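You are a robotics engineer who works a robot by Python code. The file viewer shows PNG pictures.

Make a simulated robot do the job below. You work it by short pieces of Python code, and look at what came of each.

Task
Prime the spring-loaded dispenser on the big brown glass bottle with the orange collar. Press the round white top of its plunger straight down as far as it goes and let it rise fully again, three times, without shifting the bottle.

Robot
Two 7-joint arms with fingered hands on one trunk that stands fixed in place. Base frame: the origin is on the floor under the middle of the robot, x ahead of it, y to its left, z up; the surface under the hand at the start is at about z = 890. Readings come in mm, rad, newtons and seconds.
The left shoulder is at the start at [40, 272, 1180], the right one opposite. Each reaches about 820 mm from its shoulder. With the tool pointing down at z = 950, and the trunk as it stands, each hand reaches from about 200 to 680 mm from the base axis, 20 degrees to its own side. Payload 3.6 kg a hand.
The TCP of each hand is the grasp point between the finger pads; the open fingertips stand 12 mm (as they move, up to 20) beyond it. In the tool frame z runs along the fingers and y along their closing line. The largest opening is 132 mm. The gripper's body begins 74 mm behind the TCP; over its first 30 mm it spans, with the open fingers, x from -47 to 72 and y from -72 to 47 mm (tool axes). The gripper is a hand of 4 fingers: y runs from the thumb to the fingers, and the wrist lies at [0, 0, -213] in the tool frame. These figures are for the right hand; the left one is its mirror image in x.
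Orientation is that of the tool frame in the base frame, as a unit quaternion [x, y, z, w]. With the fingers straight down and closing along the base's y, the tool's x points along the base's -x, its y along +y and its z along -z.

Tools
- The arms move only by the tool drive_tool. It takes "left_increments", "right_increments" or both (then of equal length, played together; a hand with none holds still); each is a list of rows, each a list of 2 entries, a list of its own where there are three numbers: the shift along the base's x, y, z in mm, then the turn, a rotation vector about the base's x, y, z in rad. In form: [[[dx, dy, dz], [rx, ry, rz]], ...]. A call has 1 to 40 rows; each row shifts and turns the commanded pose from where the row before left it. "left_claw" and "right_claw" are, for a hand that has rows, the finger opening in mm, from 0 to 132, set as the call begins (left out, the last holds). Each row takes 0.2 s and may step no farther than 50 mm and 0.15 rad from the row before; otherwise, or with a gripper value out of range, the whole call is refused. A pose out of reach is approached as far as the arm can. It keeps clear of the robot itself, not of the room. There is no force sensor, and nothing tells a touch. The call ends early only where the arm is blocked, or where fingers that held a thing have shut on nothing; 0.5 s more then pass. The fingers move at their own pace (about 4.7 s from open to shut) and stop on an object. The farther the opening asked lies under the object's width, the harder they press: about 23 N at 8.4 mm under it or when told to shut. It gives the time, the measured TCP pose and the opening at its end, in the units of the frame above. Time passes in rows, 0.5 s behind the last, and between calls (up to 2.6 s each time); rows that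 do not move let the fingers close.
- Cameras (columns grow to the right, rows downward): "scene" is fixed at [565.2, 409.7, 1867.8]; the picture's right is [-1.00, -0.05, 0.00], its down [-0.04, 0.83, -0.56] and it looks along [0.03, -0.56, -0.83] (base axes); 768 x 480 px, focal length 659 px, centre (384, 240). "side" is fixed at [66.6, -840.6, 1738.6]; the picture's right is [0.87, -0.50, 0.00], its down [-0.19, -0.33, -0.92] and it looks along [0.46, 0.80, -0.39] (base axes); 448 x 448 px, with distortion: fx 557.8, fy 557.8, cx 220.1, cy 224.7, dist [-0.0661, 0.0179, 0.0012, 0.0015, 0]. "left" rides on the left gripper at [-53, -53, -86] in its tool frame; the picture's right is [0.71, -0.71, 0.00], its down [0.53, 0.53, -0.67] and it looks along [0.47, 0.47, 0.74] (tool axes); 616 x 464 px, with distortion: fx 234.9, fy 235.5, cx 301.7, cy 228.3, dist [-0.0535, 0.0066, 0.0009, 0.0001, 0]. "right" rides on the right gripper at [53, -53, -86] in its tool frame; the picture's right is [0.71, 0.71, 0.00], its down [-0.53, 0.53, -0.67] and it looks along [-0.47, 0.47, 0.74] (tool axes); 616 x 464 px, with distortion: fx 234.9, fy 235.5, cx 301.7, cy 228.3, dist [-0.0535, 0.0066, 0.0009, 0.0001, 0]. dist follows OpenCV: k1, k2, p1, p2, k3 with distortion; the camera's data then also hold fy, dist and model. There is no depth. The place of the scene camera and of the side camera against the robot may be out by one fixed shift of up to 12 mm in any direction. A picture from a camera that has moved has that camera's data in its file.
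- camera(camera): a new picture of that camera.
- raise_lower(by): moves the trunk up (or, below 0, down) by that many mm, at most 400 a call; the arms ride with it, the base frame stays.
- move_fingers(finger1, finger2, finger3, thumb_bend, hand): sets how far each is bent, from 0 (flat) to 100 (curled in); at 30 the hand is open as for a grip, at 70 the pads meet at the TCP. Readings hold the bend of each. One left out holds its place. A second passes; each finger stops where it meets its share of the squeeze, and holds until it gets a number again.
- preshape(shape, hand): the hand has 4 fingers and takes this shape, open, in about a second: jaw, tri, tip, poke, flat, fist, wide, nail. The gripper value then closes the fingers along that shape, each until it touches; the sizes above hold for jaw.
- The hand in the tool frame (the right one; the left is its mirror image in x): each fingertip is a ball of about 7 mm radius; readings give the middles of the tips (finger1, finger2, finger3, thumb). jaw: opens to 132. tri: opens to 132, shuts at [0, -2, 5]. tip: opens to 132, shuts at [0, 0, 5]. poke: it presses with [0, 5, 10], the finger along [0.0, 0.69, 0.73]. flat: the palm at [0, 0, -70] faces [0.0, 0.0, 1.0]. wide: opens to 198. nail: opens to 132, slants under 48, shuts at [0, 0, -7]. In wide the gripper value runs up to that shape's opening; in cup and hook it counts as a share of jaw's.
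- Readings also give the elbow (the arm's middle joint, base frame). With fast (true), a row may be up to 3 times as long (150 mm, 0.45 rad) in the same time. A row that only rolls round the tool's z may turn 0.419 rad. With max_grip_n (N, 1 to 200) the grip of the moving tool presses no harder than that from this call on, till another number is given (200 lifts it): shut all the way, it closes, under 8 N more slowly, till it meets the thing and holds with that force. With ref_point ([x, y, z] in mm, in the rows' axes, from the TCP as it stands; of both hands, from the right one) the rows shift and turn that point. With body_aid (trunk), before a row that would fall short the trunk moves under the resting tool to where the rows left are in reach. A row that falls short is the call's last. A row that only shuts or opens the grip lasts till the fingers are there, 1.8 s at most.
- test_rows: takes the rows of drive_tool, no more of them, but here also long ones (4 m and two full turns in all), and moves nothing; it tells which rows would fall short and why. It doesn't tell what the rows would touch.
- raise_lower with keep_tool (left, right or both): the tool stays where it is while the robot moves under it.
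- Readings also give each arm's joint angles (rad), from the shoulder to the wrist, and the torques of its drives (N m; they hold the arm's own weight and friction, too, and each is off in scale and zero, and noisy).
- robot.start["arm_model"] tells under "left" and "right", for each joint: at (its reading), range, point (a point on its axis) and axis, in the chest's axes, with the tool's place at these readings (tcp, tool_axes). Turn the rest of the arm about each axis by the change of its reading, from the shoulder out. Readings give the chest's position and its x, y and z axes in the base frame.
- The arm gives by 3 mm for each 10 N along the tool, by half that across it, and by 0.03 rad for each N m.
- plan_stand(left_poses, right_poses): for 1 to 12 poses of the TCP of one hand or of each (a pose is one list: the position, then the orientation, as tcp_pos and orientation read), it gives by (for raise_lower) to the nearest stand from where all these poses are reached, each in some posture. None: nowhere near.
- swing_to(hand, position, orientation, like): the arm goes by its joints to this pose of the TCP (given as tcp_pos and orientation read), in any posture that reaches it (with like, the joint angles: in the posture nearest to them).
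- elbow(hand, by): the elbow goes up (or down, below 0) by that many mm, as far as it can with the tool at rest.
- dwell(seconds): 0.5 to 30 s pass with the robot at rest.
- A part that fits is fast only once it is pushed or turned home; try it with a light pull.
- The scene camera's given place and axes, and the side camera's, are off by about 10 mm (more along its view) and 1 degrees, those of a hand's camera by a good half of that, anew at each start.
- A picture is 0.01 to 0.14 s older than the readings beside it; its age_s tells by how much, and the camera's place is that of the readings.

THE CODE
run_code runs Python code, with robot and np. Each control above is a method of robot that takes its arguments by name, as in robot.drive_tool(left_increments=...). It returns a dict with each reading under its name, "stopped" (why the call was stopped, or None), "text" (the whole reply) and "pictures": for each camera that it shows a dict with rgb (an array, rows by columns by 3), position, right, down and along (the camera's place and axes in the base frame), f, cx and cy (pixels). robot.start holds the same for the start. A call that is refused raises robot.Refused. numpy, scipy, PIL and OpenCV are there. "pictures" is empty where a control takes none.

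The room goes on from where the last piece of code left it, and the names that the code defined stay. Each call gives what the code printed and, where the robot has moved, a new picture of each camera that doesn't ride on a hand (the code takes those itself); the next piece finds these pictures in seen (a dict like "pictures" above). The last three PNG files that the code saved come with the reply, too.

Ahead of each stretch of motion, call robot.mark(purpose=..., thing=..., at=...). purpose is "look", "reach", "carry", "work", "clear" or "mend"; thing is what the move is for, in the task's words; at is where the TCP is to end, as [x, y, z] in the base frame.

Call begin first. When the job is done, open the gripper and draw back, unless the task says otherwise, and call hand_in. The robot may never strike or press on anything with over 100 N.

Request:
begin()

```text
The code runs in /workdir/runs/start0.
clock: 0.0
left_tcp_pos: [456.3, 189.5, 1348.4]
left_orientation: [-0.001, 1.0, 0.0, 0.0]
left_width: 132.1
left_shape: jaw
left_bend: [30.0, 30.0, 30.0, 30.0]
left_fingertips: [[-72.3, -0.3, 5.5], [-0.3, 72.5, 4.5], [73.0, -0.6, 4.8], [0.1, -73.4, 5.2]]
left_joint angles: [2.468, 0.757, -1.862, 0.845, -0.738, 2.011, -0.976]
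left_joint torques: [12.21, 2.9, 1.65, -3.63, -0.06, -0.01, 0.05]
left_elbow: [235.5, 316.3, 1420.5]
right_tcp_pos: [484.2, -265.7, 1349.2]
right_orientation: [0.0, 1.0, 0.001, 0.001]
right_width: 131.7
right_shape: jaw
right_bend: [30.0, 30.0, 30.0, 30.0]
right_fingertips: [[71.9, 0.1, 5.2], [0.0, 71.7, 4.9], [-72.2, 0.0, 4.3], [-0.3, -73.1, 4.3]]
right_joint angles: [2.487, 0.761, -2.206, 0.674, -0.62, 2.012, 1.85]
right_joint torques: [9.4, 1.75, 2.58, -2.6, -0.13, 0.02, -0.09]
right_elbow: [235.8, -318.5, 1418.2]
trunk travel left (down, up): [-422.0, 253.0]
chest position: [8.1, 0.6, 1144.4]
chest axes: [[0.9995, 0.0004, -0.0304], [-0.0004, 1.0, 0.0], [0.0304, 0.0, 0.9995]]
at 0 s; pictures: scene, side
```

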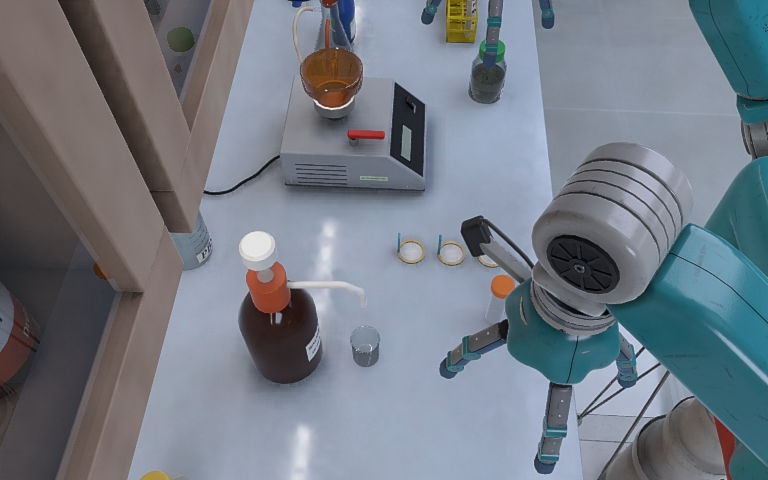

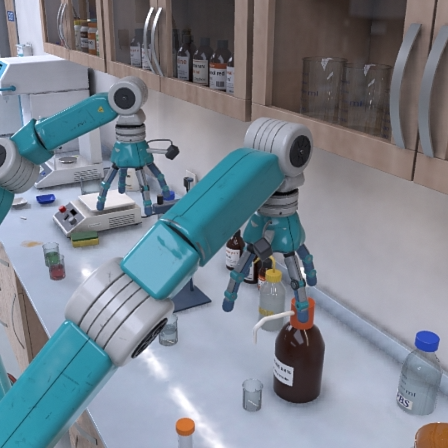

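```python
from PIL import Image
import cv2, json
print(robot.start.keys())
for k,v in robot.start['pictures'].items():
    print(k,{a:b for a,b in v.items() if a!='rgb'})
print(robot.start['arm_model'])
P={}
for c in ['scene','side','left','right']:
    r=robot.camera(camera=c)
    P[c]=r['pictures'][c]
    print(c,{a:b for a,b in P[c].items() if a!='rgb'})
def save(p,name,box=None,s=2):
    im=Image.fromarray(np.asarray(p['rgb']).astype(np.uint8))
    if box: im=im.crop(box)
    im=im.resize((int(im.width*s),int(im.height*s)),Image.LANCZOS)
    im.save(name)
save(P['left'],'l.png');save(P['right'],'r.png');save(P['side'],'s.png',s=2.5)
```

```text
dict_keys(['stopped', 'text', 'clock', 'left_tcp_pos', 'left_orientation', 'left_width', 'left_shape', 'left_bend', 'left_fingertips', 'left_joint angles', 'left_joint torques', 'left_elbow', 'right_tcp_pos', 'right_orientation', 'right_width', 'right_shape', 'right_bend', 'right_fingertips', 'right_joint angles', 'right_joint torques', 'right_elbow', 'trunk travel left (down, up)', 'chest position', 'chest axes', 'pictures', 'arm_model'])
scene {'position': array([ 565.2,  409.7, 1867.8]), 'right': array([-0.9988, -0.0497,  0.    ]), 'down': array([-0.0412,  0.8283, -0.5588]), 'along': array([ 0.0277, -0.5581, -0.8293]), 'f': 659.4, 'cx': 384.0, 'cy': 240.0, 'age_s': 0.039}
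right {'position': array([ 431.5, -319.5, 1433.8]), 'right': array([-0.7077,  0.7065, -0.0017]), 'down': array([0.5253, 0.5277, 0.6675]), 'along': array([ 0.4725,  0.4715, -0.7445]), 'f': 234.9, 'cx': 301.7, 'cy': 228.3, 'fy': 235.5, 'dist': array([-0.0535,  0.0066,  0.0009,  0.0001,  0.    ]), 'model': 'radial', 'age_s': 0.039}
left {'position': array([ 508.5,  136. , 1434.5]), 'right': array([-0.705 , -0.7092,  0.0019]), 'down': array([-0.5266,  0.5254,  0.6682]), 'along': array([-0.475 ,  0.4701, -0.7439]), 'f': 234.9, 'cx': 301.7, 'cy': 228.3, 'fy': 235.5, 'dist': array([-0.0535,  0.0066,  0.0009,  0.0001,  0.    ]), 'model': 'radial', 'age_s': 0.041}
side {'position': array([  66.6, -840.6, 1738.6]), 'right': array([ 0.8654, -0.5011,  0.    ]), 'down': array([-0.1935, -0.3342, -0.9224]), 'along': array([ 0.4622,  0.7982, -0.3862]), 'f': 557.8, 'cx': 220.1, 'cy': 224.7, 'fy': 557.8, 'dist': array([-0.0661,  0.0179,  0.0012,  0.0015,  0.    ]), 'model': 'radial', 'age_s': 0.025}
{'left': {'at': [2.46877, 0.7573, -1.86279, 0.84509, -0.7381, 2.01149, -0.97634], 'range': [[-1.15192, 2.96706], [-0.40143, 2.56563], [-2.56563, 2.56563], [0.03491, 2.51327], [-2.86234, 2.86234], [-2.00713, 2.00713], [-3.00197, 3.00197]], 'point': [[18.9, 214.6, 1.5], [31.4, 272.0, 35.7], [83.7, 292.1, 110.7], [219.9, 313.7, 282.5], [290.5, 288.6, 343.6], [434.7, 189.6, 431.8], [436.4, 189.6, 376.8]], 'axis': [[0.0003, -0.9553, -0.2955], [-0.7825, -0.1842, 0.5947], [-0.5585, -0.2144, -0.8013], [0.6702, 0.4525, -0.5882], [-0.7363, 0.5052, -0.4502], [0.5587, 0.8292, 0.0169], [-0.0313, 0.0008, 0.9995]], 'slides': [False, False, False, False, False, False, False], 'tcp': [441.4, 189.5, 219.0], 'tool_axes': [[-0.9995, -0.0015, -0.0313], [-0.0014, 1.0, -0.0008], [0.0313, -0.0008, -0.9995]]}, 'right':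 {'at': [2.48744, 0.76044, -2.2061, 0.67422, -0.61924, 2.01167, 1.84935], 'range': [[-1.15192, 2.96706], [-0.40143, 2.56563], [-2.56563, 2.56563], [0.03491, 2.51327], [-2.86234, 2.86234], [-2.00713, 2.00713], [-3.00197, 3.00197]], 'point': [[18.9, -214.6, 1.5], [31.1, -272.0, 35.9], [82.1, -292.0, 111.8], [221.1, -319.4, 280.6], [294.1, -315.6, 343.8], [461.6, -266.9, 432.8], [463.4, -266.9, 377.9]], 'axis': [[-0.0003, -0.9553, 0.2955], [0.7941, -0.1798, -0.5806], [0.5444, -0.2143, 0.811], [-0.4788, 0.7144, 0.5103], [0.8553, 0.2485, 0.4547], [-0.2749, 0.9614, -0.0082], [0.0322, 0.0007, -0.9995]], 'slides': [False, False, False, False, False, False, False], 'tcp': [468.5, -266.8, 220.1], 'tool_axes': [[-0.9995, -0.0001, -0.0322], [-0.0001, 1.0, 0.0007], [0.0322, 0.0007, -0.9995]]}}
scene {'position': array([ 565.2,  409.7, 1867.8]), 'right': array([-0.9988, -0.0497,  0.    ]), 'down': array([-0.0412,  0.8283, -0.5588]), 'along': array([ 0.0277, -0.5581, -0.8293]), 'f': 659.4, 'cx': 384.0, 'cy': 240.0, 'age_s': 0.039}
side {'position': array([  66.6, -840.6, 1738.6]), 'right': array([ 0.8654, -0.5011,  0.    ]), 'down': array([-0.1935, -0.3342, -0.9224]), 'along': array([ 0.4622,  0.7982, -0.3862]), 'f': 557.8, 'cx': 220.1, 'cy': 224.7, 'fy': 557.8, 'dist': array([-0.0661,  0.0179,  0.0012,  0.0015,  0.    ]), 'model': 'radial', 'age_s': 0.025}
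left {'position': array([ 508.5,  136. , 1434.5]), 'right': array([-0.705 , -0.7092,  0.0019]), 'down': array([-0.5266,  0.5254,  0.6682]), 'along': array([-0.475 ,  0.4701, -0.7439]), 'f': 234.9, 'cx': 301.7, 'cy': 228.3, 'fy': 235.5, 'dist': array([-0.0535,  0.0066,  0.0009,  0.0001,  0.    ]), 'model': 'radial', 'age_s': 0.041}
right {'position': array([ 431.5, -319.5, 1433.8]), 'right': array([-0.7077,  0.7065, -0.0017]), 'down': array([0.5253, 0.5277, 0.6675]), 'along': array([ 0.4725,  0.4715, -0.7445]), 'f': 234.9, 'cx': 301.7, 'cy': 228.3, 'fy': 235.5, 'dist': array([-0.0535,  0.0066,  0.0009,  0.0001,  0.    ]), 'model': 'radial', 'age_s': 0.039}
at 0 s; pictures: l.png, r.png, s.png
```

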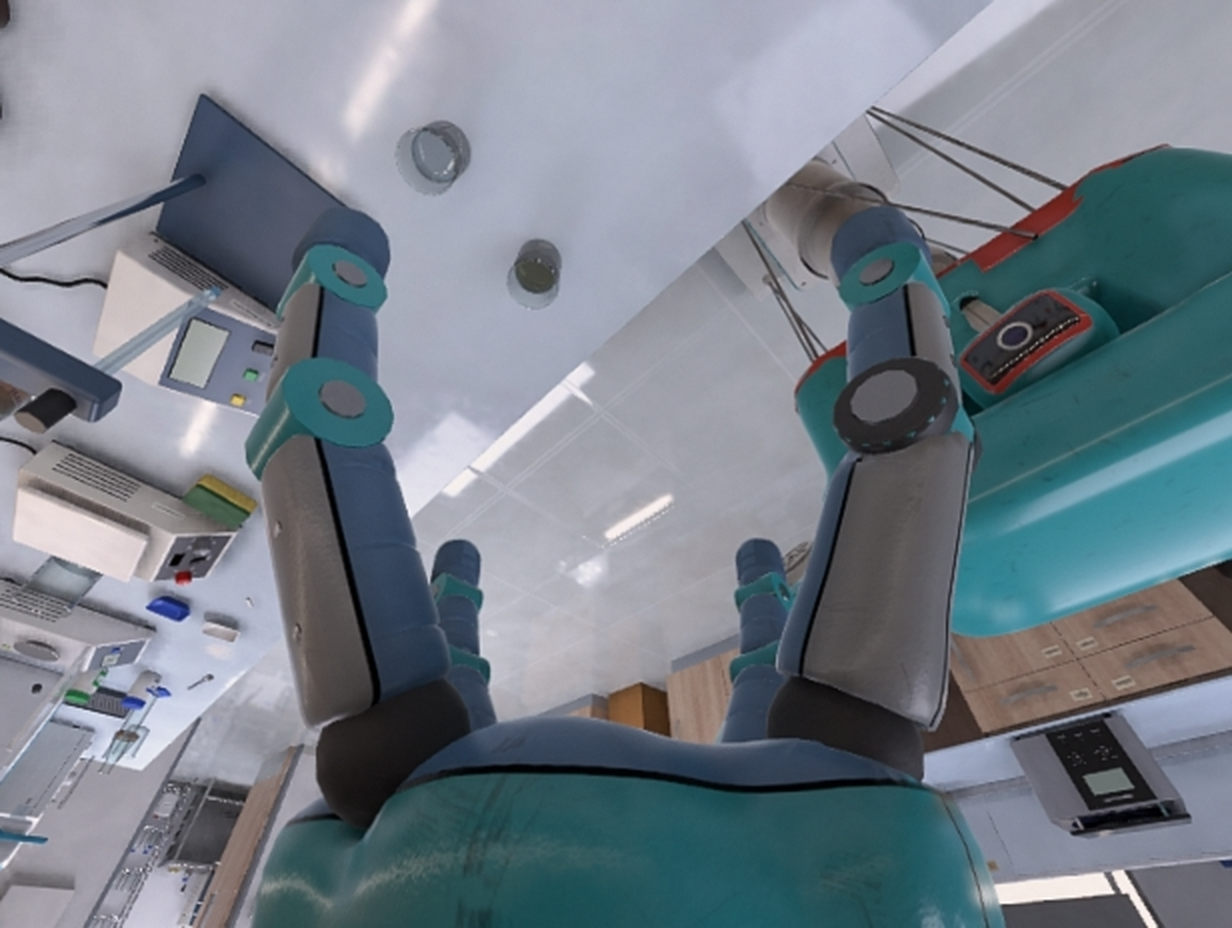

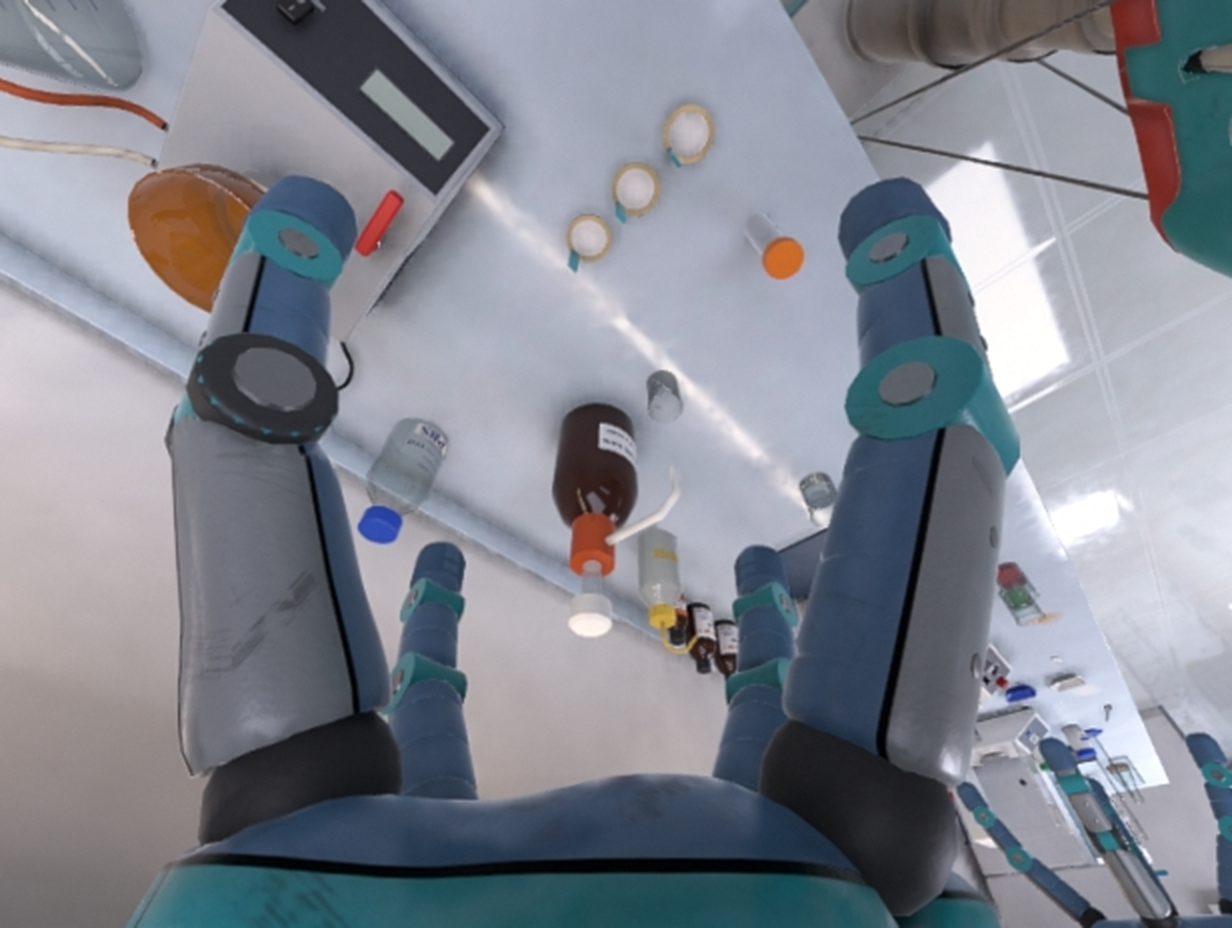

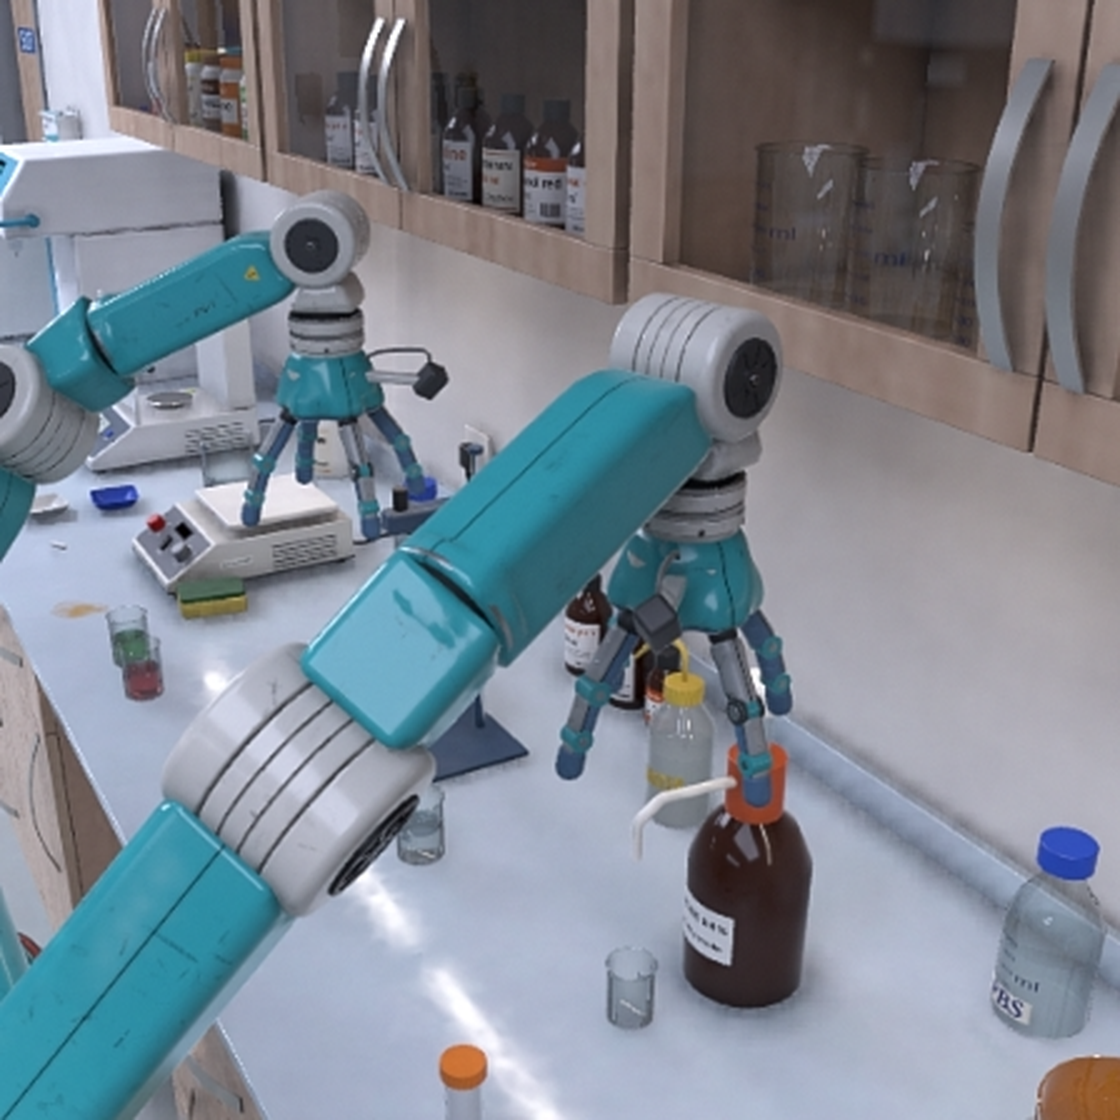

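```python
save(P['scene'],'a.png',(220,215,400,395),6)
save(P['right'],'b.png',(255,175,375,335),6)
save(P['side'],'c.png',(220,270,350,420),6)
```

```text
at 0 s; pictures: a.png, b.png, c.png
```

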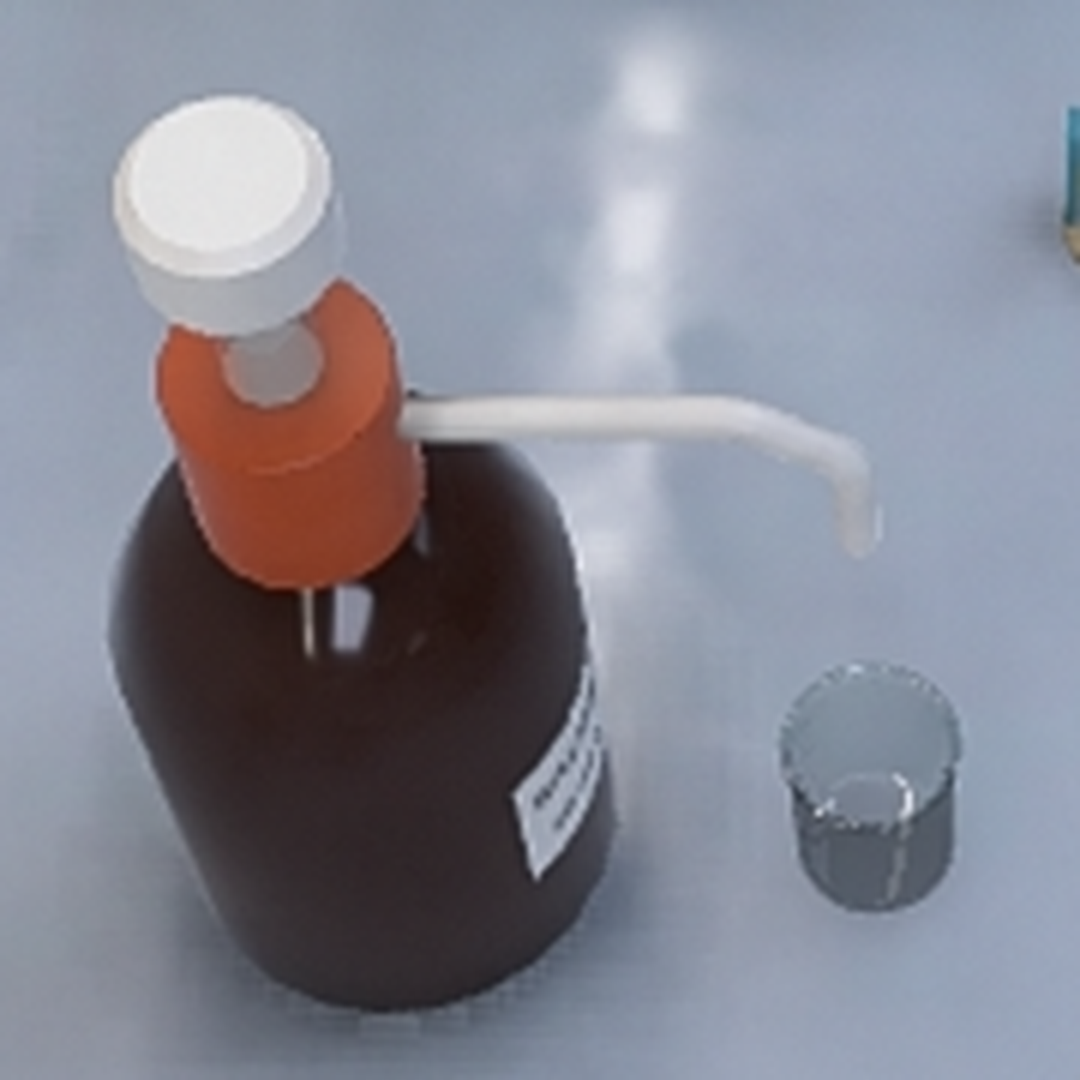

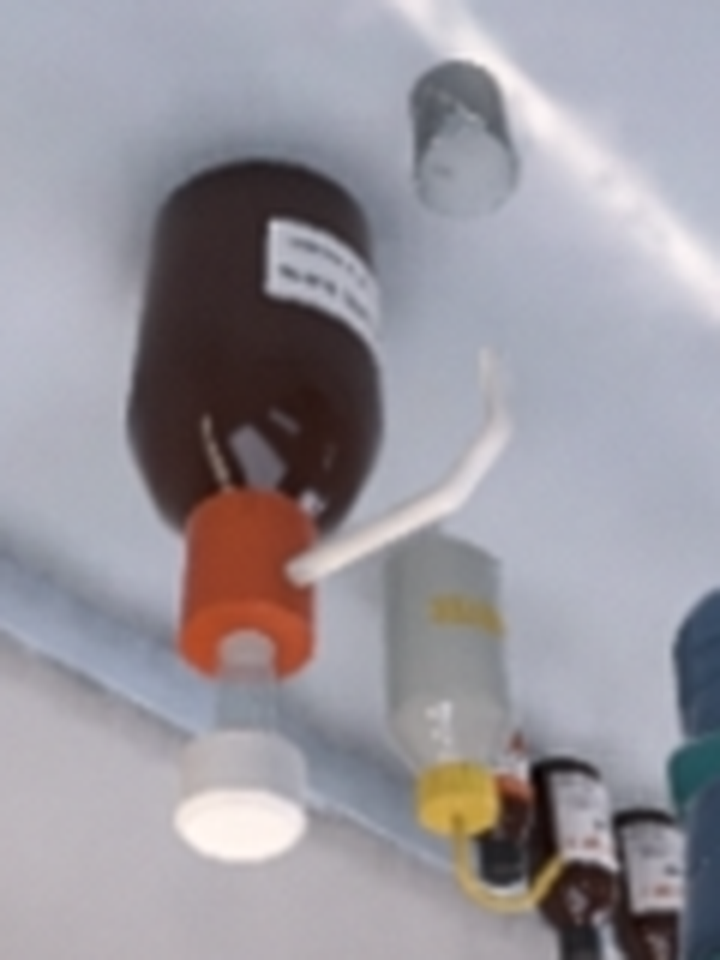

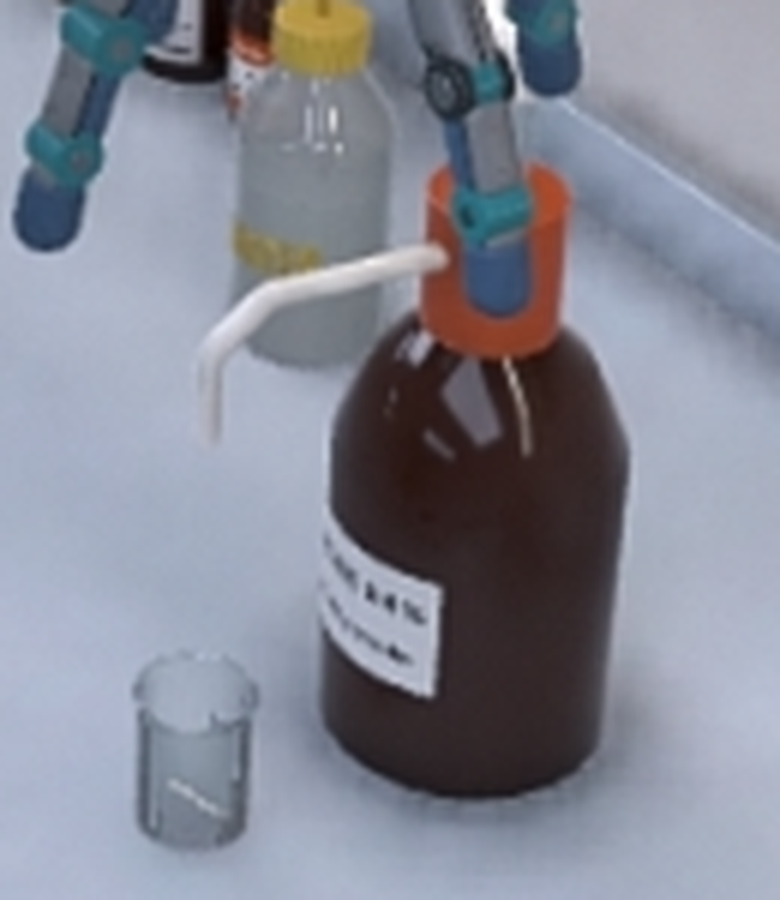

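```python
from scipy.spatial.transform import Rotation as Rot
from scipy.optimize import least_squares
np.set_printoptions(precision=2,suppress=True)
def KD(p):
    K=np.array([[p['f'],0,p['cx']],[0,p.get('fy',p['f']),p['cy']],[0,0,1.]])
    return K,np.array(p.get('dist',np.zeros(5)),float)
def ray(p,u,v):
    K,D=KD(p)
    x,y=cv2.undistortPoints(np.array([[[u,v]]],float),K,D)[0,0]
    d=x*p['right']+y*p['down']+p['along']
    return np.array(p['position'],float),d/np.linalg.norm(d)
def proj(p,X):
    K,D=KD(p)
    X=np.atleast_2d(np.array(X,float))-p['position']
    c=np.c_[X@p['right'],X@p['down'],X@p['along']]
    return cv2.projectPoints(c,np.zeros(3),np.zeros(3),K,D)[0][:,0]
def tri(rs):
    A=np.zeros((3,3));b=np.zeros(3)
    for o,d in rs:
        M=np.eye(3)-np.outer(d,d);A+=M;b+=M@o
    X=np.linalg.solve(A,b)
    return X,[round(float(np.linalg.norm(np.cross(X-o,d))),1) for o,d in rs]
def atz(r,z):
    o,d=r;return o+d*(z-o[2])/d[2]
sc=lambda u,v:ray(P['scene'],220+u/6,215+v/6)
rh=lambda u,v:ray(P['right'],255+u/6,175+v/6)
sd=lambda u,v:ray(P['side'],220+u/6,270+v/6)
print('cap top',tri([sc(218,175),rh(241,826)]))
print('collar top',tri([sc(277,370),rh(247,645),sd(499,198)]), tri([sc(277,370),rh(247,645)]),tri([sc(277,370),sd(499,198)]))
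print('spout tip',tri([sc(860,548),rh(488,352),sd(210,440)]))
print('beaker top',tri([sc(871,745),rh(468,170),sd(196,692)]))
print('beaker bottom',tri([sc(876,842),rh(457,104),sd(193,815)]))
for h in ['left','right']:
    R=Rot.from_quat(robot.start[h+'_orientation']).as_matrix()
    tips=np.array(robot.start[h+'_fingertips'])@R.T+robot.start[h+'_tcp_pos']
    for c in ['scene','side',h]: print(h,c,proj(P[c],tips).tolist())
```

```text
cap top (array([ 742.65,  -25.13, 1202.54]), [1.2, 1.2])
collar top (array([ 743.53,  -25.71, 1124.42]), [2.1, 6.6, 5.8]) (array([ 742.18,  -23.21, 1130.31]), [2.4, 2.4]) (array([ 743.14,  -28.46, 1119.18]), [0.6, 0.6])
spout tip (array([ 620.61,  -23.69, 1059.93]), [5.5, 5.8, 4.8])
beaker top (array([618.52, -23.74, 951.57]), [3.1, 5.3, 4.8])
beaker bottom (array([619.37, -22.01, 895.19]), [4.1, 7.4, 6.3])
left scene [[440.214267144072, 372.883917473519], [532.7885893239322, 464.4189740970063], [613.7343950760718, 379.9998562371177], [520.4565115502387, 300.24439522199447]]
left side [[165.60031340078086, 192.54756207731066], [121.47826458288364, 188.10559342370735], [100.27123286731373, 204.42936597197107], [147.9345313312711, 209.25735225133855]]
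left left [[160.15620271146133, 109.40032419145597], [220.39766605488128, 279.3495453033692], [379.4651768549348, 278.95483702584005], [439.96193599822766, 108.17656827958454]]
right scene [[536.1711865877967, 27.37819615233707], [479.1289167534029, 64.79245457208322], [418.46527881714184, 22.741234025405618], [475.46044502209145, -11.856494573859692]]
right side [[228.0938773270695, 300.6258339969583], [244.310184959656, 267.8675315125297], [310.4550741873466, 275.34496532530943], [302.3821238822151, 310.34144124126715]]
right right [[443.1193608038725, 114.44230758386185], [381.3886723456341, 281.4804993872834], [223.9368407699772, 282.2946628736246], [160.83637334533836, 112.73454386852427]]
at 0 s; pictures: none, as the robot has not moved
```

```python
def tiles(p,cs,name,r=20,s=10):
    im=Image.fromarray(np.asarray(p['rgb']).astype(np.uint8))
    n=len(cs);W=min(n,3);H=(n+W-1)//W
    out=Image.new('RGB',(W*2*r*s,H*2*r*s))
    for i,(u,v) in enumerate(cs):
        out.paste(im.crop((u-r,v-r,u+r,v+r)).resize((2*r*s,2*r*s),Image.BICUBIC),((i%W)*2*r*s,(i//W)*2*r*s))
    out.save(name)
tiles(P['scene'],[(447,371),(544,460),(627,380),(548,23),(490,60),(427,20)],'a.png')
tiles(P['side'],[(166,192),(121,188),(100,204),(148,209),(228,305),(310,278)],'b.png')
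save(P['scene'],'c.png',s=2)
```

```text
at 0 s; pictures: a.png, b.png, c.png
```

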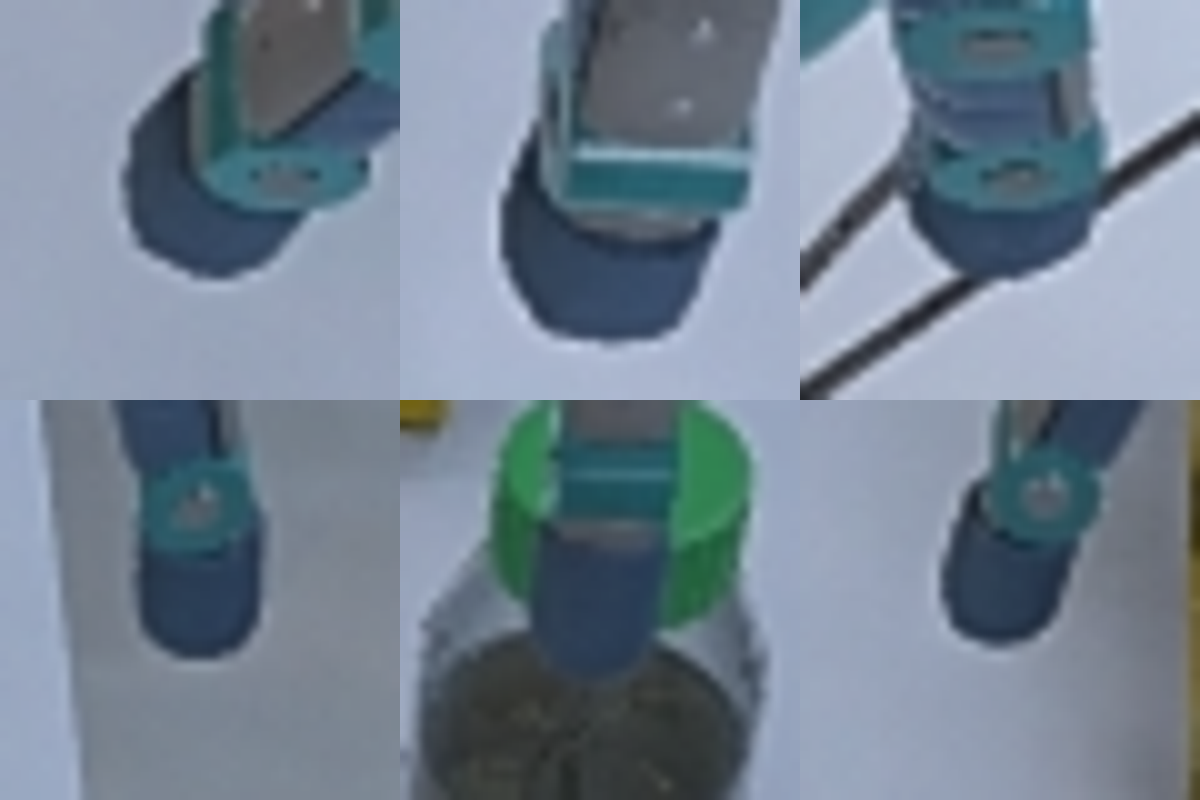

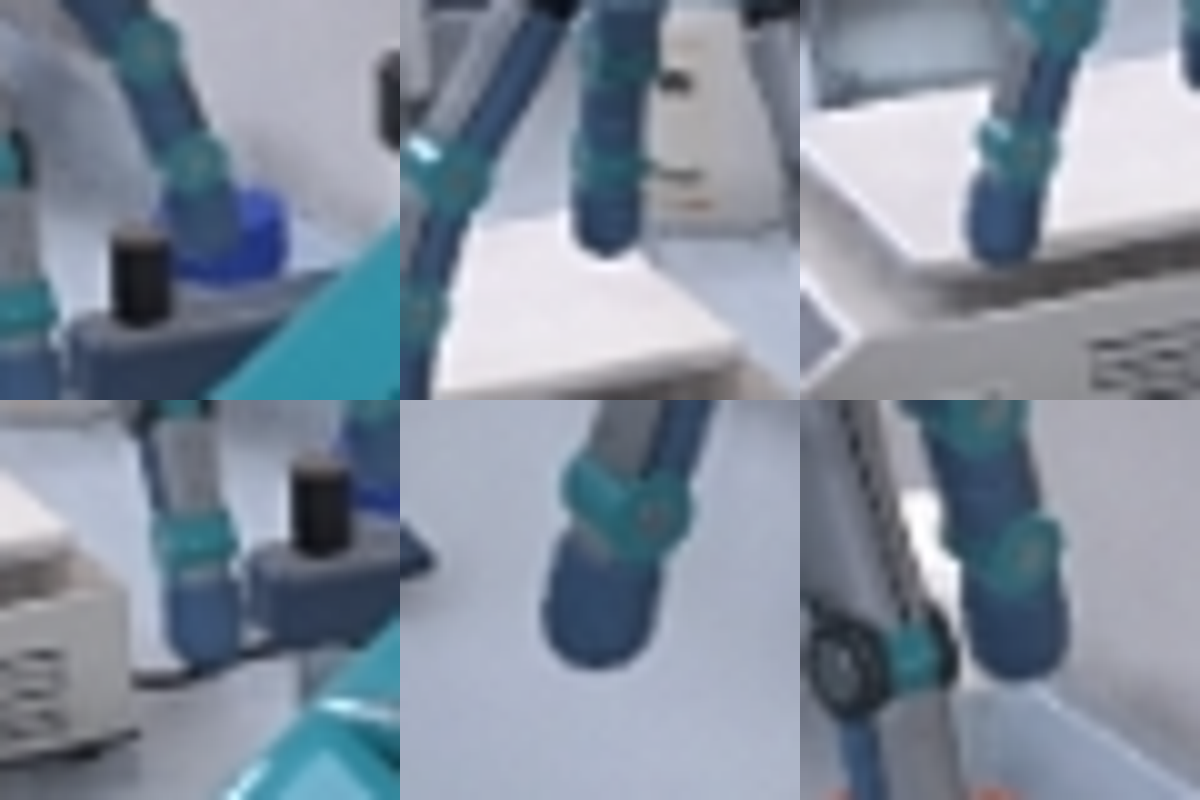

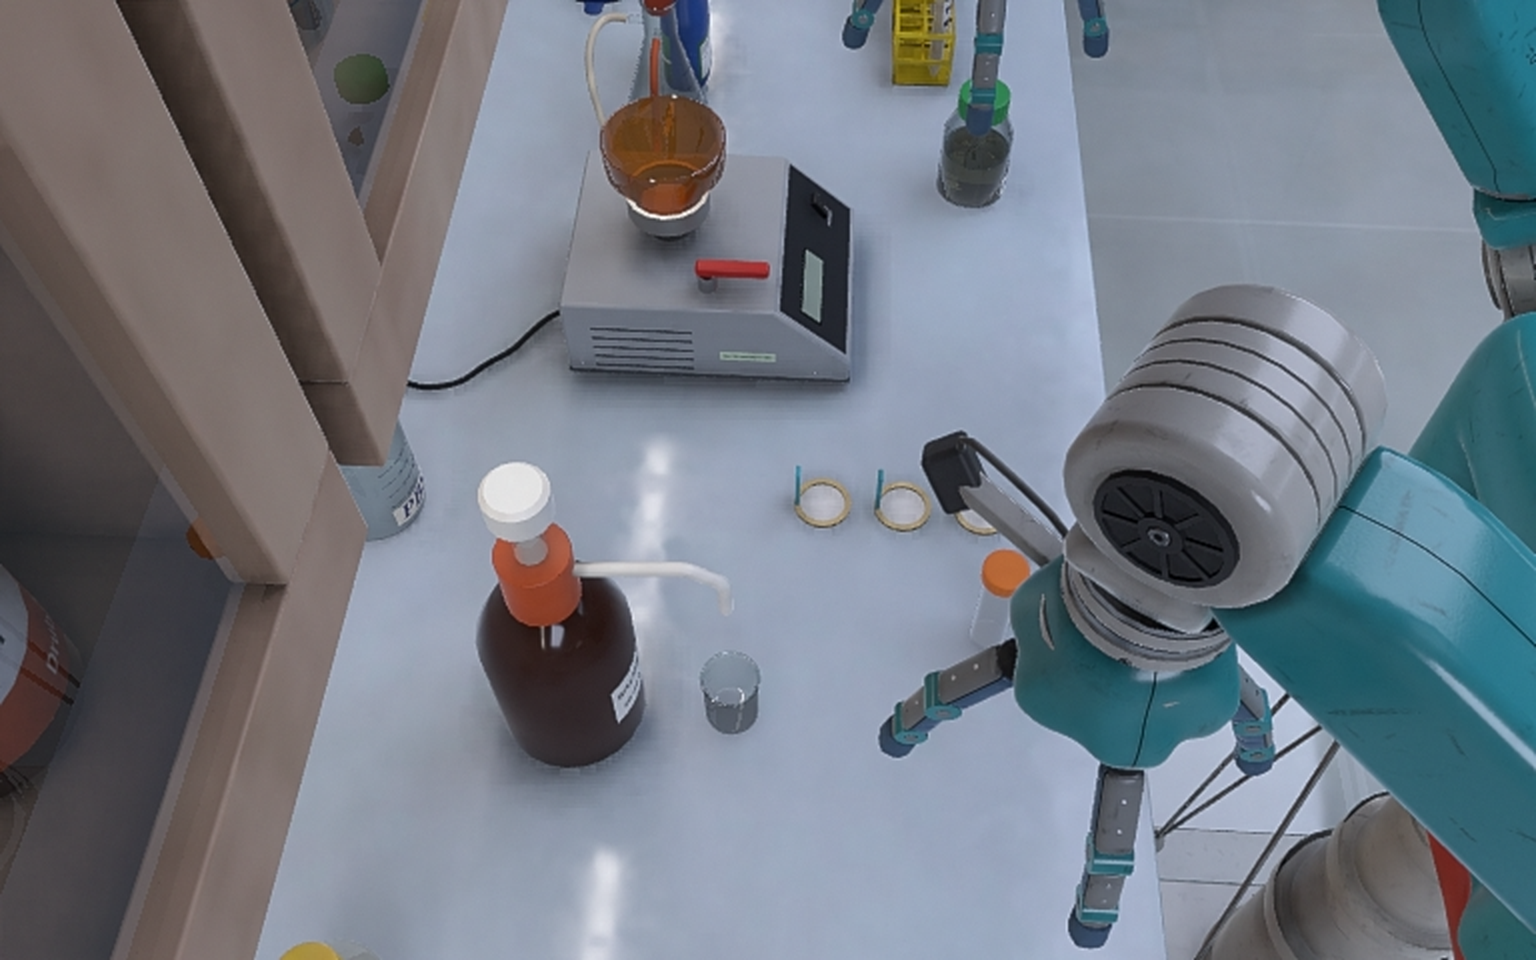

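```python
def tipsW(r,h):
    R=Rot.from_quat(r[h+'_orientation']).as_matrix()
    return np.array(r[h+'_fingertips'])@R.T+r[h+'_tcp_pos']
TL=tipsW(robot.start,'left');TR=tipsW(robot.start,'right')
known=[('scene',TL[0],(448,369.5)),('scene',TL[1],(544.5,464.7)),('scene',TL[2],(627,378.5)),
('scene',TR[0],(548,22.8)),('scene',TR[1],(489.5,62)),('scene',TR[2],(427,18.5)),
('side',TL[0],(166.5,193.8)),('side',TL[1],(121.8,190)),('side',TL[2],(100.3,207)),('side',TL[3],(148.3,212)),
('side',TR[0],(227.7,306.3)),('side',TR[2],(311.7,280.8)),('side',TR[3],(303,317)),
('right',TR[1],(380,284.5)),('right',TR[2],(220,283)),('right',TR[0],(447,113)),('right',TR[3],(153,112))]
feat={'cap':[('scene',(220+218/6,215+175/6)),('right',(255+241/6,175+826/6))],
'collar':[('scene',(220+277/6,215+370/6)),('right',(255+247/6,175+645/6)),('side',(220+499/6,270+198/6))],
'spout':[('scene',(220+860/6,215+545/6)),('right',(255+488/6,175+352/6)),('side',(220+210/6,270+438/6))],
'btop':[('scene',(220+871/6,215+745/6)),('right',(255+468/6,175+170/6)),('side',(220+196/6,270+692/6))],
'bbot':[('scene',(220+876/6,215+842/6)),('right',(255+457/6,175+104/6)),('side',(220+193/6,270+815/6))],
'tube':[('scene',(503,284.5)),('right',(392,129.5)),('side',(185.4,424.5))],
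'pbs':[('right',(190,264)),('side',(427.4,337.5))],
'r1':[('scene',(411.5,251.2)),('right',(294.5,118.7))],
'r2':[('scene',(451.2,253.2)),('right',(318.2,94.3))],
'yel':[('right',(331,309.5)),('side',(273.8,273.3))]}
def adj(p,x):
    q=dict(p);R=Rot.from_rotvec(x[3:6]).as_matrix()
    q['position']=np.array(p['position'])+x[:3]
    for k in ['right','down','along']:q[k]=R@p[k]
    return q
cn=['scene','side','right']
def res(x):
    C={c:adj(P[c],x[6*i:6*i+6]) for i,c in enumerate(cn)}
    o=[]
    for i,c in enumerate(cn):
        o+=list(x[6*i:6*i+3]/(9 if i<2 else 3.5))+list(x[6*i+3:6*i+6]/(0.012 if i<2 else 0.007))
    for c,X,uv in known:o+=list((proj(C[c],X)[0]-uv)/(2.5 if c=='right' else 1.2))
    for k,f in feat.items():
        X=tri([ray(C[c],*uv) for c,uv in f])[0]
        for c,uv in f:o+=list((proj(C[c],X)[0]-uv)/0.7)
    return np.array(o)
s=least_squares(res,np.zeros(18),x_scale=np.tile([1,1,1,.001,.001,.001],3),diff_step=None)
cal={c:s.x[6*i:6*i+6] for i,c in enumerate(cn)}
print({c:(v[:3],np.degrees(v[3:])) for c,v in cal.items()},s.cost)
C={c:adj(P[c],cal[c]) for c in cn}
for k,f in feat.items():print(k,tri([ray(C[c],*uv) for c,uv in f]))
print('cab corner',tri([ray(C['scene'],183,262.5),ray(C['side'],250,121.5)]))
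# cabinet lower front edge: plane from scene, rays from side
def plane(p,a,b):
    o,d1=ray(p,*a);_,d2=ray(p,*b);n=np.cross(d1,d2);return o,n/np.linalg.norm(n)
def hit(pl,r):
    return r[0]+r[1]*((pl[0]-r[0])@pl[1])/(r[1]@pl[1])
pl=plane(C['scene'],(193.5,231.5),(253,0))
for uv in [(413,181),(447,191),(312,144)]:print(hit(pl,ray(C['side'],*uv)))
pl=plane(C['scene'],(183,262.5),(128.5,480))
for uv in [(245,121),(160,92)]:print(hit(pl,ray(C['side'],*uv)))
```

```text
{'scene': (array([  4.97,   0.84, -11.32]), array([-0.24,  0.01,  0.53])), 'side': (array([8.22, 8.45, 2.12]), array([-0.08, -0.11,  0.3 ])), 'right': (array([-0.41,  1.86, -2.61]), array([-0.26, -0.4 ,  0.17]))} 14.32032921345581
cap (array([ 748.41,  -20.39, 1198.68]), [0.6, 0.6])
collar (array([ 747.77,  -19.69, 1124.82]), [0.2, 1.6, 1.7])
spout (array([ 624.86,  -19.81, 1061.52]), [1.6, 1.1, 1.1])
btop (array([622.87, -20.57, 953.58]), [0.7, 0.6, 0.4])
bbot (array([623.74, -19.27, 897.85]), [0.5, 1.7, 1.4])
tube (array([ 420.92, -101.01,  999.39]), [0.1, 0.5, 0.4])
pbs (array([ 942.5 , -197.13, 1070.99]), [1.6, 1.6])
r1 (array([ 558.89, -218.76,  898.81]), [0.2, 0.2])
r2 (array([ 489.95, -218.47,  899.12]), [0.3, 0.3])
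yel (array([ 811.43,  180.4 , 1087.31]), [0.2, 0.2])
cab corner (array([ 723.86,  177.87, 1478.92]), [4.1, 4.1])
[ 722.82 -286.14 1479.61]
[ 722.14 -349.15 1483.12]
[ 719.07  -47.47 1482.72]
[ 718.67  183.44 1481.74]
[ 710.1   615.6  1483.47]
at 0 s; pictures: none, as the robot has not moved
```

```python
def ori(tilt,az,roll=0):
    t=np.radians(tilt);a=np.radians(az)
    h=np.array([np.cos(a),np.sin(a),0]);u=np.array([0,0,1.])
    z=np.sin(t)*h-np.cos(t)*u;y=-np.cos(t)*h-np.sin(t)*u
    return Rot.from_matrix(np.c_[np.cross(y,z),y,z])*Rot.from_rotvec([0,0,np.radians(roll)])
cap=np.array([748,-20,1199.])
for tilt in [0,20,35,43,50,55,60,70]:
    q=ori(tilt,20).as_quat().tolist()
    poses=[list(cap+[0,0,dz])+q for dz in (40,10,-45)]
    try:
        r=robot.plan_stand(right_poses=poses);print(tilt,r['text'])
    except Exception as e:print(tilt,e)
# dims
for z in [1199,1195,1177,1175,1173,1125]:
    print(z,(proj(C['right'],[748,-20,z])[0]-[255,175])*6,(proj(C['scene'],[748,-20,z])[0]-[220,215])*6)
```

```text
0 by: None
20 by: None
35 by: None
43 by: None
50 by: None
55 by: None
60 by: None
70 by: 0.0
1199 [241.09 828.03] [221.92 177.79]
1195 [241.45 816.87] [225.09 188.88]
1177 [243.   768.26] [239.02 237.63]
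1175 [243.17 763.01] [240.53 242.94]
1173 [243.34 757.8 ] [242.04 248.22]
1125 [247.09 641.2 ] [276.51 368.92]
at 0 s; pictures: scene, side
```

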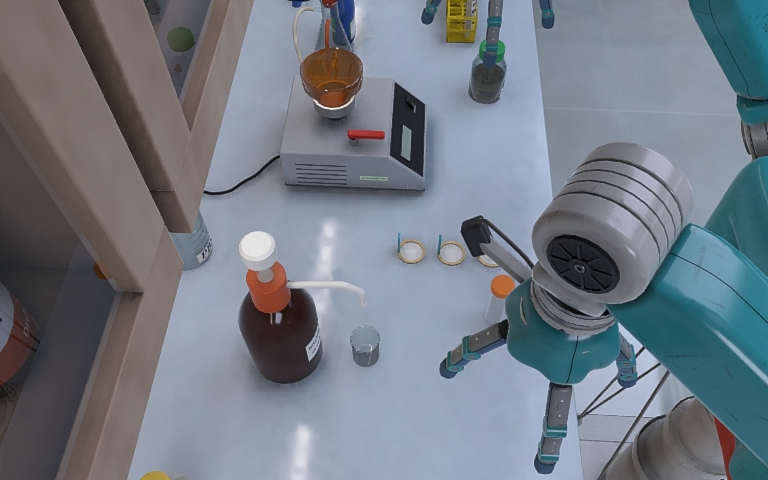

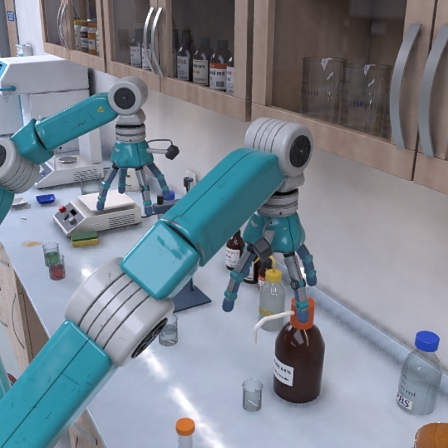

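```python
AM=robot.start['arm_model']
def fk(q,r,h='right'):
    m=AM[h];R=np.eye(3);t=np.zeros(3);pts=[];axs=[]
    for i in range(7):
        a=np.array(m['axis'][i]);a/=np.linalg.norm(a);p=np.array(m['point'][i])
        pts.append(R@p+t);axs.append(R@a)
        Ri=Rot.from_rotvec(a*(q[i]-m['at'][i])).as_matrix()
        t=t+R@(p-Ri@p);R=R@Ri
    Cm=np.array(r['chest axes']).T;c=np.array(r['chest position'])
    return Cm@(R@np.array(m['tcp'])+t)+c, Cm@R@np.array(m['tool_axes']).T, np.array(pts)@Cm.T+c, np.array(axs)@Cm.T
r0=robot.start
p,R,pts,axs=fk(r0['right_joint angles'],r0);print(p,R,pts,sep='\n')
p0=np.array(r0['right_tcp_pos']);R0=Rot.from_quat(r0['right_orientation'])
for tilt in [50,55,60,65,70,80,90]:
  for roll in [0,-90]:
    R1=ori(tilt,20,roll)
    rows=[[list(cap+[0,0,35]-p0),list((R1*R0.inv()).as_rotvec())],[[0,0,-80],[0,0,0]]]
    try:
        r=robot.test_rows(right_increments=rows);print(tilt,roll,np.linalg.norm(cap+[0,0,35]-R1.apply([0,0,213])-pts[1]).round(),r['text'])
    except Exception as e:print(tilt,e)
```

```text
[ 483.21 -266.45 1350.06]
[[-1.  0.  0.]
 [ 0.  1.  0.]
 [-0.  0. -1.]]
[[  27.12 -213.99 1145.32]
 [  40.39 -271.39 1179.33]
 [  93.7  -291.43 1253.62]
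 [ 237.81 -318.91 1418.05]
 [ 312.7  -315.15 1478.99]
 [ 482.84 -266.52 1562.86]
 [ 482.95 -266.53 1507.93]]
50 0 618.0 right hand would fall short: row 1 (row 1: the arm is stretched; short by 28.0 mm and 0.14 rad; another posture of the arm reaches the last pose; with body_aid the robot looks for a place from which the rows are in reach)
right fingertips at the last pose, as now bent (base frame): [[774.0, -87.0, 1152.0], [706.0, -36.0, 1097.0], [725.0, 48.0, 1152.0], [794.0, -4.0, 1208.0]]
50 -90 618.0 right hand would fall short: row 1, 2 (row 1: joint 3, 6 at its end (1 is at the shoulder); short by 306.0 mm and 2.286 rad; another posture of the arm reaches the last pose; with body_aid the robot looks for a place from which the rows are in reach)
right fingertips at the last pose, as now bent (base frame): [[793.0, -4.0, 1207.0], [774.0, -87.0, 1152.0], [706.0, -36.0, 1097.0], [725.0, 49.0, 1152.0]]
55 0 603.0 every row is in reach
right fingertips at the last pose, as now bent (base frame): [[775.0, -87.0, 1153.0], [711.0, -34.0, 1093.0], [725.0, 48.0, 1152.0], [789.0, -5.0, 1212.0]]
55 -90 603.0 right hand would fall short: row 1, 2 (row 1: joint 3, 6 at its end (1 is at the shoulder); short by 307.0 mm and 2.304 rad; another posture of the arm reaches the last pose; with body_aid the robot looks for a place from which the rows are in reach)
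right fingertips at the last pose, as now bent (base frame): [[789.0, -6.0, 1211.0], [775.0, -87.0, 1152.0], [711.0, -34.0, 1094.0], [725.0, 49.0, 1153.0]]
60 0 589.0 every row is in reach
right fingertips at the last pose, as now bent (base frame): [[775.0, -87.0, 1153.0], [716.0, -32.0, 1090.0], [726.0, 48.0, 1153.0], [784.0, -7.0, 1216.0]]
60 -90 589.0 right hand would fall short: row 1, 2 (row 1: joint 3, 7 at its end (1 is at the shoulder); short by 180.0 mm and 1.344 rad; another posture of the arm reaches the last pose; with body_aid the robot looks for a place from which the rows are in reach)
right fingertips at the last pose, as now bent (base frame): [[784.0, -7.0, 1215.0], [775.0, -87.0, 1153.0], [716.0, -32.0, 1091.0], [725.0, 49.0, 1153.0]]
65 0 576.0 every row is in reach
right fingertips at the last pose, as now bent (base frame): [[775.0, -87.0, 1153.0], [722.0, -30.0, 1088.0], [726.0, 48.0, 1153.0], [779.0, -9.0, 1219.0]]
65 -90 576.0 right hand would fall short: row 1, 2 (row 1: joint 3, 7 at its end (1 is at the shoulder); short by 170.0 mm and 1.292 rad; another posture of the arm reaches the last pose; with body_aid the robot looks for a place from which the rows are in reach)
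right fingertips at the last pose, as now bent (base frame): [[779.0, -9.0, 1219.0], [775.0, -87.0, 1153.0], [722.0, -30.0, 1088.0], [725.0, 49.0, 1153.0]]
70 0 565.0 every row is in reach
right fingertips at the last pose, as now bent (base frame): [[775.0, -87.0, 1154.0], [727.0, -28.0, 1086.0], [726.0, 48.0, 1154.0], [774.0, -11.0, 1222.0]]
70 -90 565.0 right hand would fall short: row 1 (row 1: joint 3, 7 at its end (1 is at the shoulder); short by 151.0 mm and 1.134 rad; another posture of the arm reaches the last pose; with body_aid the robot looks for a place from which the rows are in reach)
right fingertips at the last pose, as now bent (base frame): [[774.0, -11.0, 1221.0], [775.0, -87.0, 1154.0], [727.0, -28.0, 1086.0], [725.0, 49.0, 1154.0]]
80 0 549.0 every row is in reach
right fingertips at the last pose, as now bent (base frame): [[775.0, -87.0, 1155.0], [739.0, -24.0, 1084.0], [726.0, 48.0, 1155.0], [763.0, -15.0, 1226.0]]
80 -90 549.0 every row is in reach
right fingertips at the last pose, as now bent (base frame): [[762.0, -15.0, 1225.0], [775.0, -87.0, 1154.0], [739.0, -24.0, 1084.0], [726.0, 49.0, 1155.0]]
90 0 541.0 right hand would fall short: row 2 (row 2: joint 5 at its end (1 is at the shoulder); short by 82.0 mm and 0.017 rad; another posture of the arm reaches the last pose; with body_aid the robot looks for a place from which the rows are in reach)
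right fingertips at the last pose, as now bent (base frame): [[775.0, -87.0, 1155.0], [751.0, -19.0, 1083.0], [726.0, 48.0, 1155.0], [751.0, -19.0, 1228.0]]
90 -90 541.0 every row is in reach
right fingertips at the last pose, as now bent (base frame): [[751.0, -19.0, 1227.0], [775.0, -87.0, 1155.0], [751.0, -19.0, 1083.0], [726.0, 49.0, 1155.0]]
at 0 s; pictures: scene, side
```

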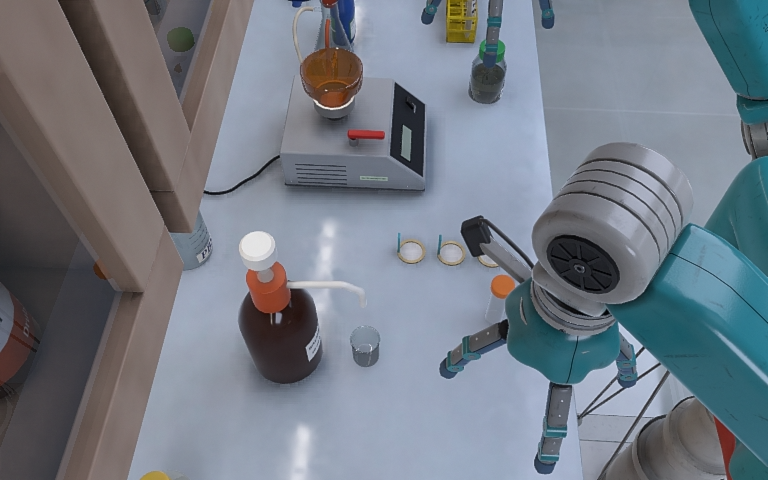

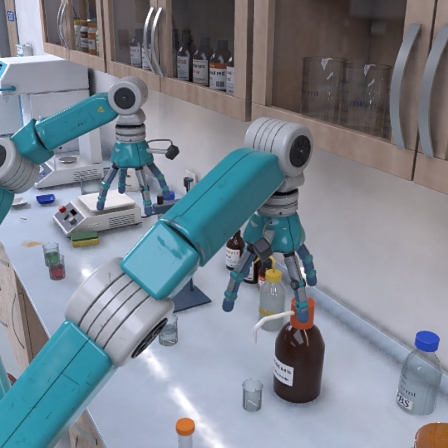

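```python
R1=ori(60,20)
hover=cap+[0,0,35]-R1.apply([0,0,5])
robot.mark(purpose="reach",thing="round white top of the dispenser's plunger",at=hover.round(1).tolist())
r=robot.preshape(shape='poke',hand='right')
print(r['text'])
def pic(c):
    p=robot.camera(camera=c)['pictures'][c];return p
pr=pic('right');ps=pic('side')
save(pr,'a.png');save(ps,'b.png',(200,170,360,340),6)
```

```text
clock: 1.6
left_tcp_pos: [456.4, 189.5, 1347.9]
left_orientation: [-0.001, 1.0, 0.0, 0.0]
left_width: 132.1
left_shape: jaw
left_bend: [30.0, 30.0, 30.0, 30.0]
left_fingertips: [[-72.3, -0.3, 5.5], [-0.3, 72.5, 4.5], [73.0, -0.6, 4.8], [0.1, -73.4, 5.2]]
left_joint angles: [2.468, 0.757, -1.862, 0.846, -0.738, 2.011, -0.976]
left_joint torques: [12.2, 2.89, 1.46, -3.56, -0.08, -0.05, 0.06]
left_elbow: [235.5, 316.3, 1420.5]
right_tcp_pos: [484.2, -265.8, 1349.3]
right_orientation: [0.0, 1.0, 0.001, 0.0]
right_width: 0.0
right_shape: poke
right_bend: [77.0, 76.0, 77.0, 93.0]
right_fingertips: [[18.5, -1.3, -24.7], [-0.3, 18.0, -24.8], [-17.8, 0.1, -25.1], [0.5, 1.8, 4.3]]
right_joint angles: [2.487, 0.759, -2.206, 0.67, -0.62, 2.014, 1.848]
right_joint torques: [9.25, 2.2, 2.82, -2.08, -0.11, -0.04, -0.1]
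right_elbow: [235.8, -318.5, 1418.2]
trunk travel left (down, up): [-422.0, 253.0]
chest position: [8.1, 0.6, 1144.4]
chest axes: [[0.9995, 0.0003, -0.0304], [-0.0003, 1.0, 0.0], [0.0304, 0.0, 0.9995]]
at 2 s; pictures: scene, side, a.png, b.png
```

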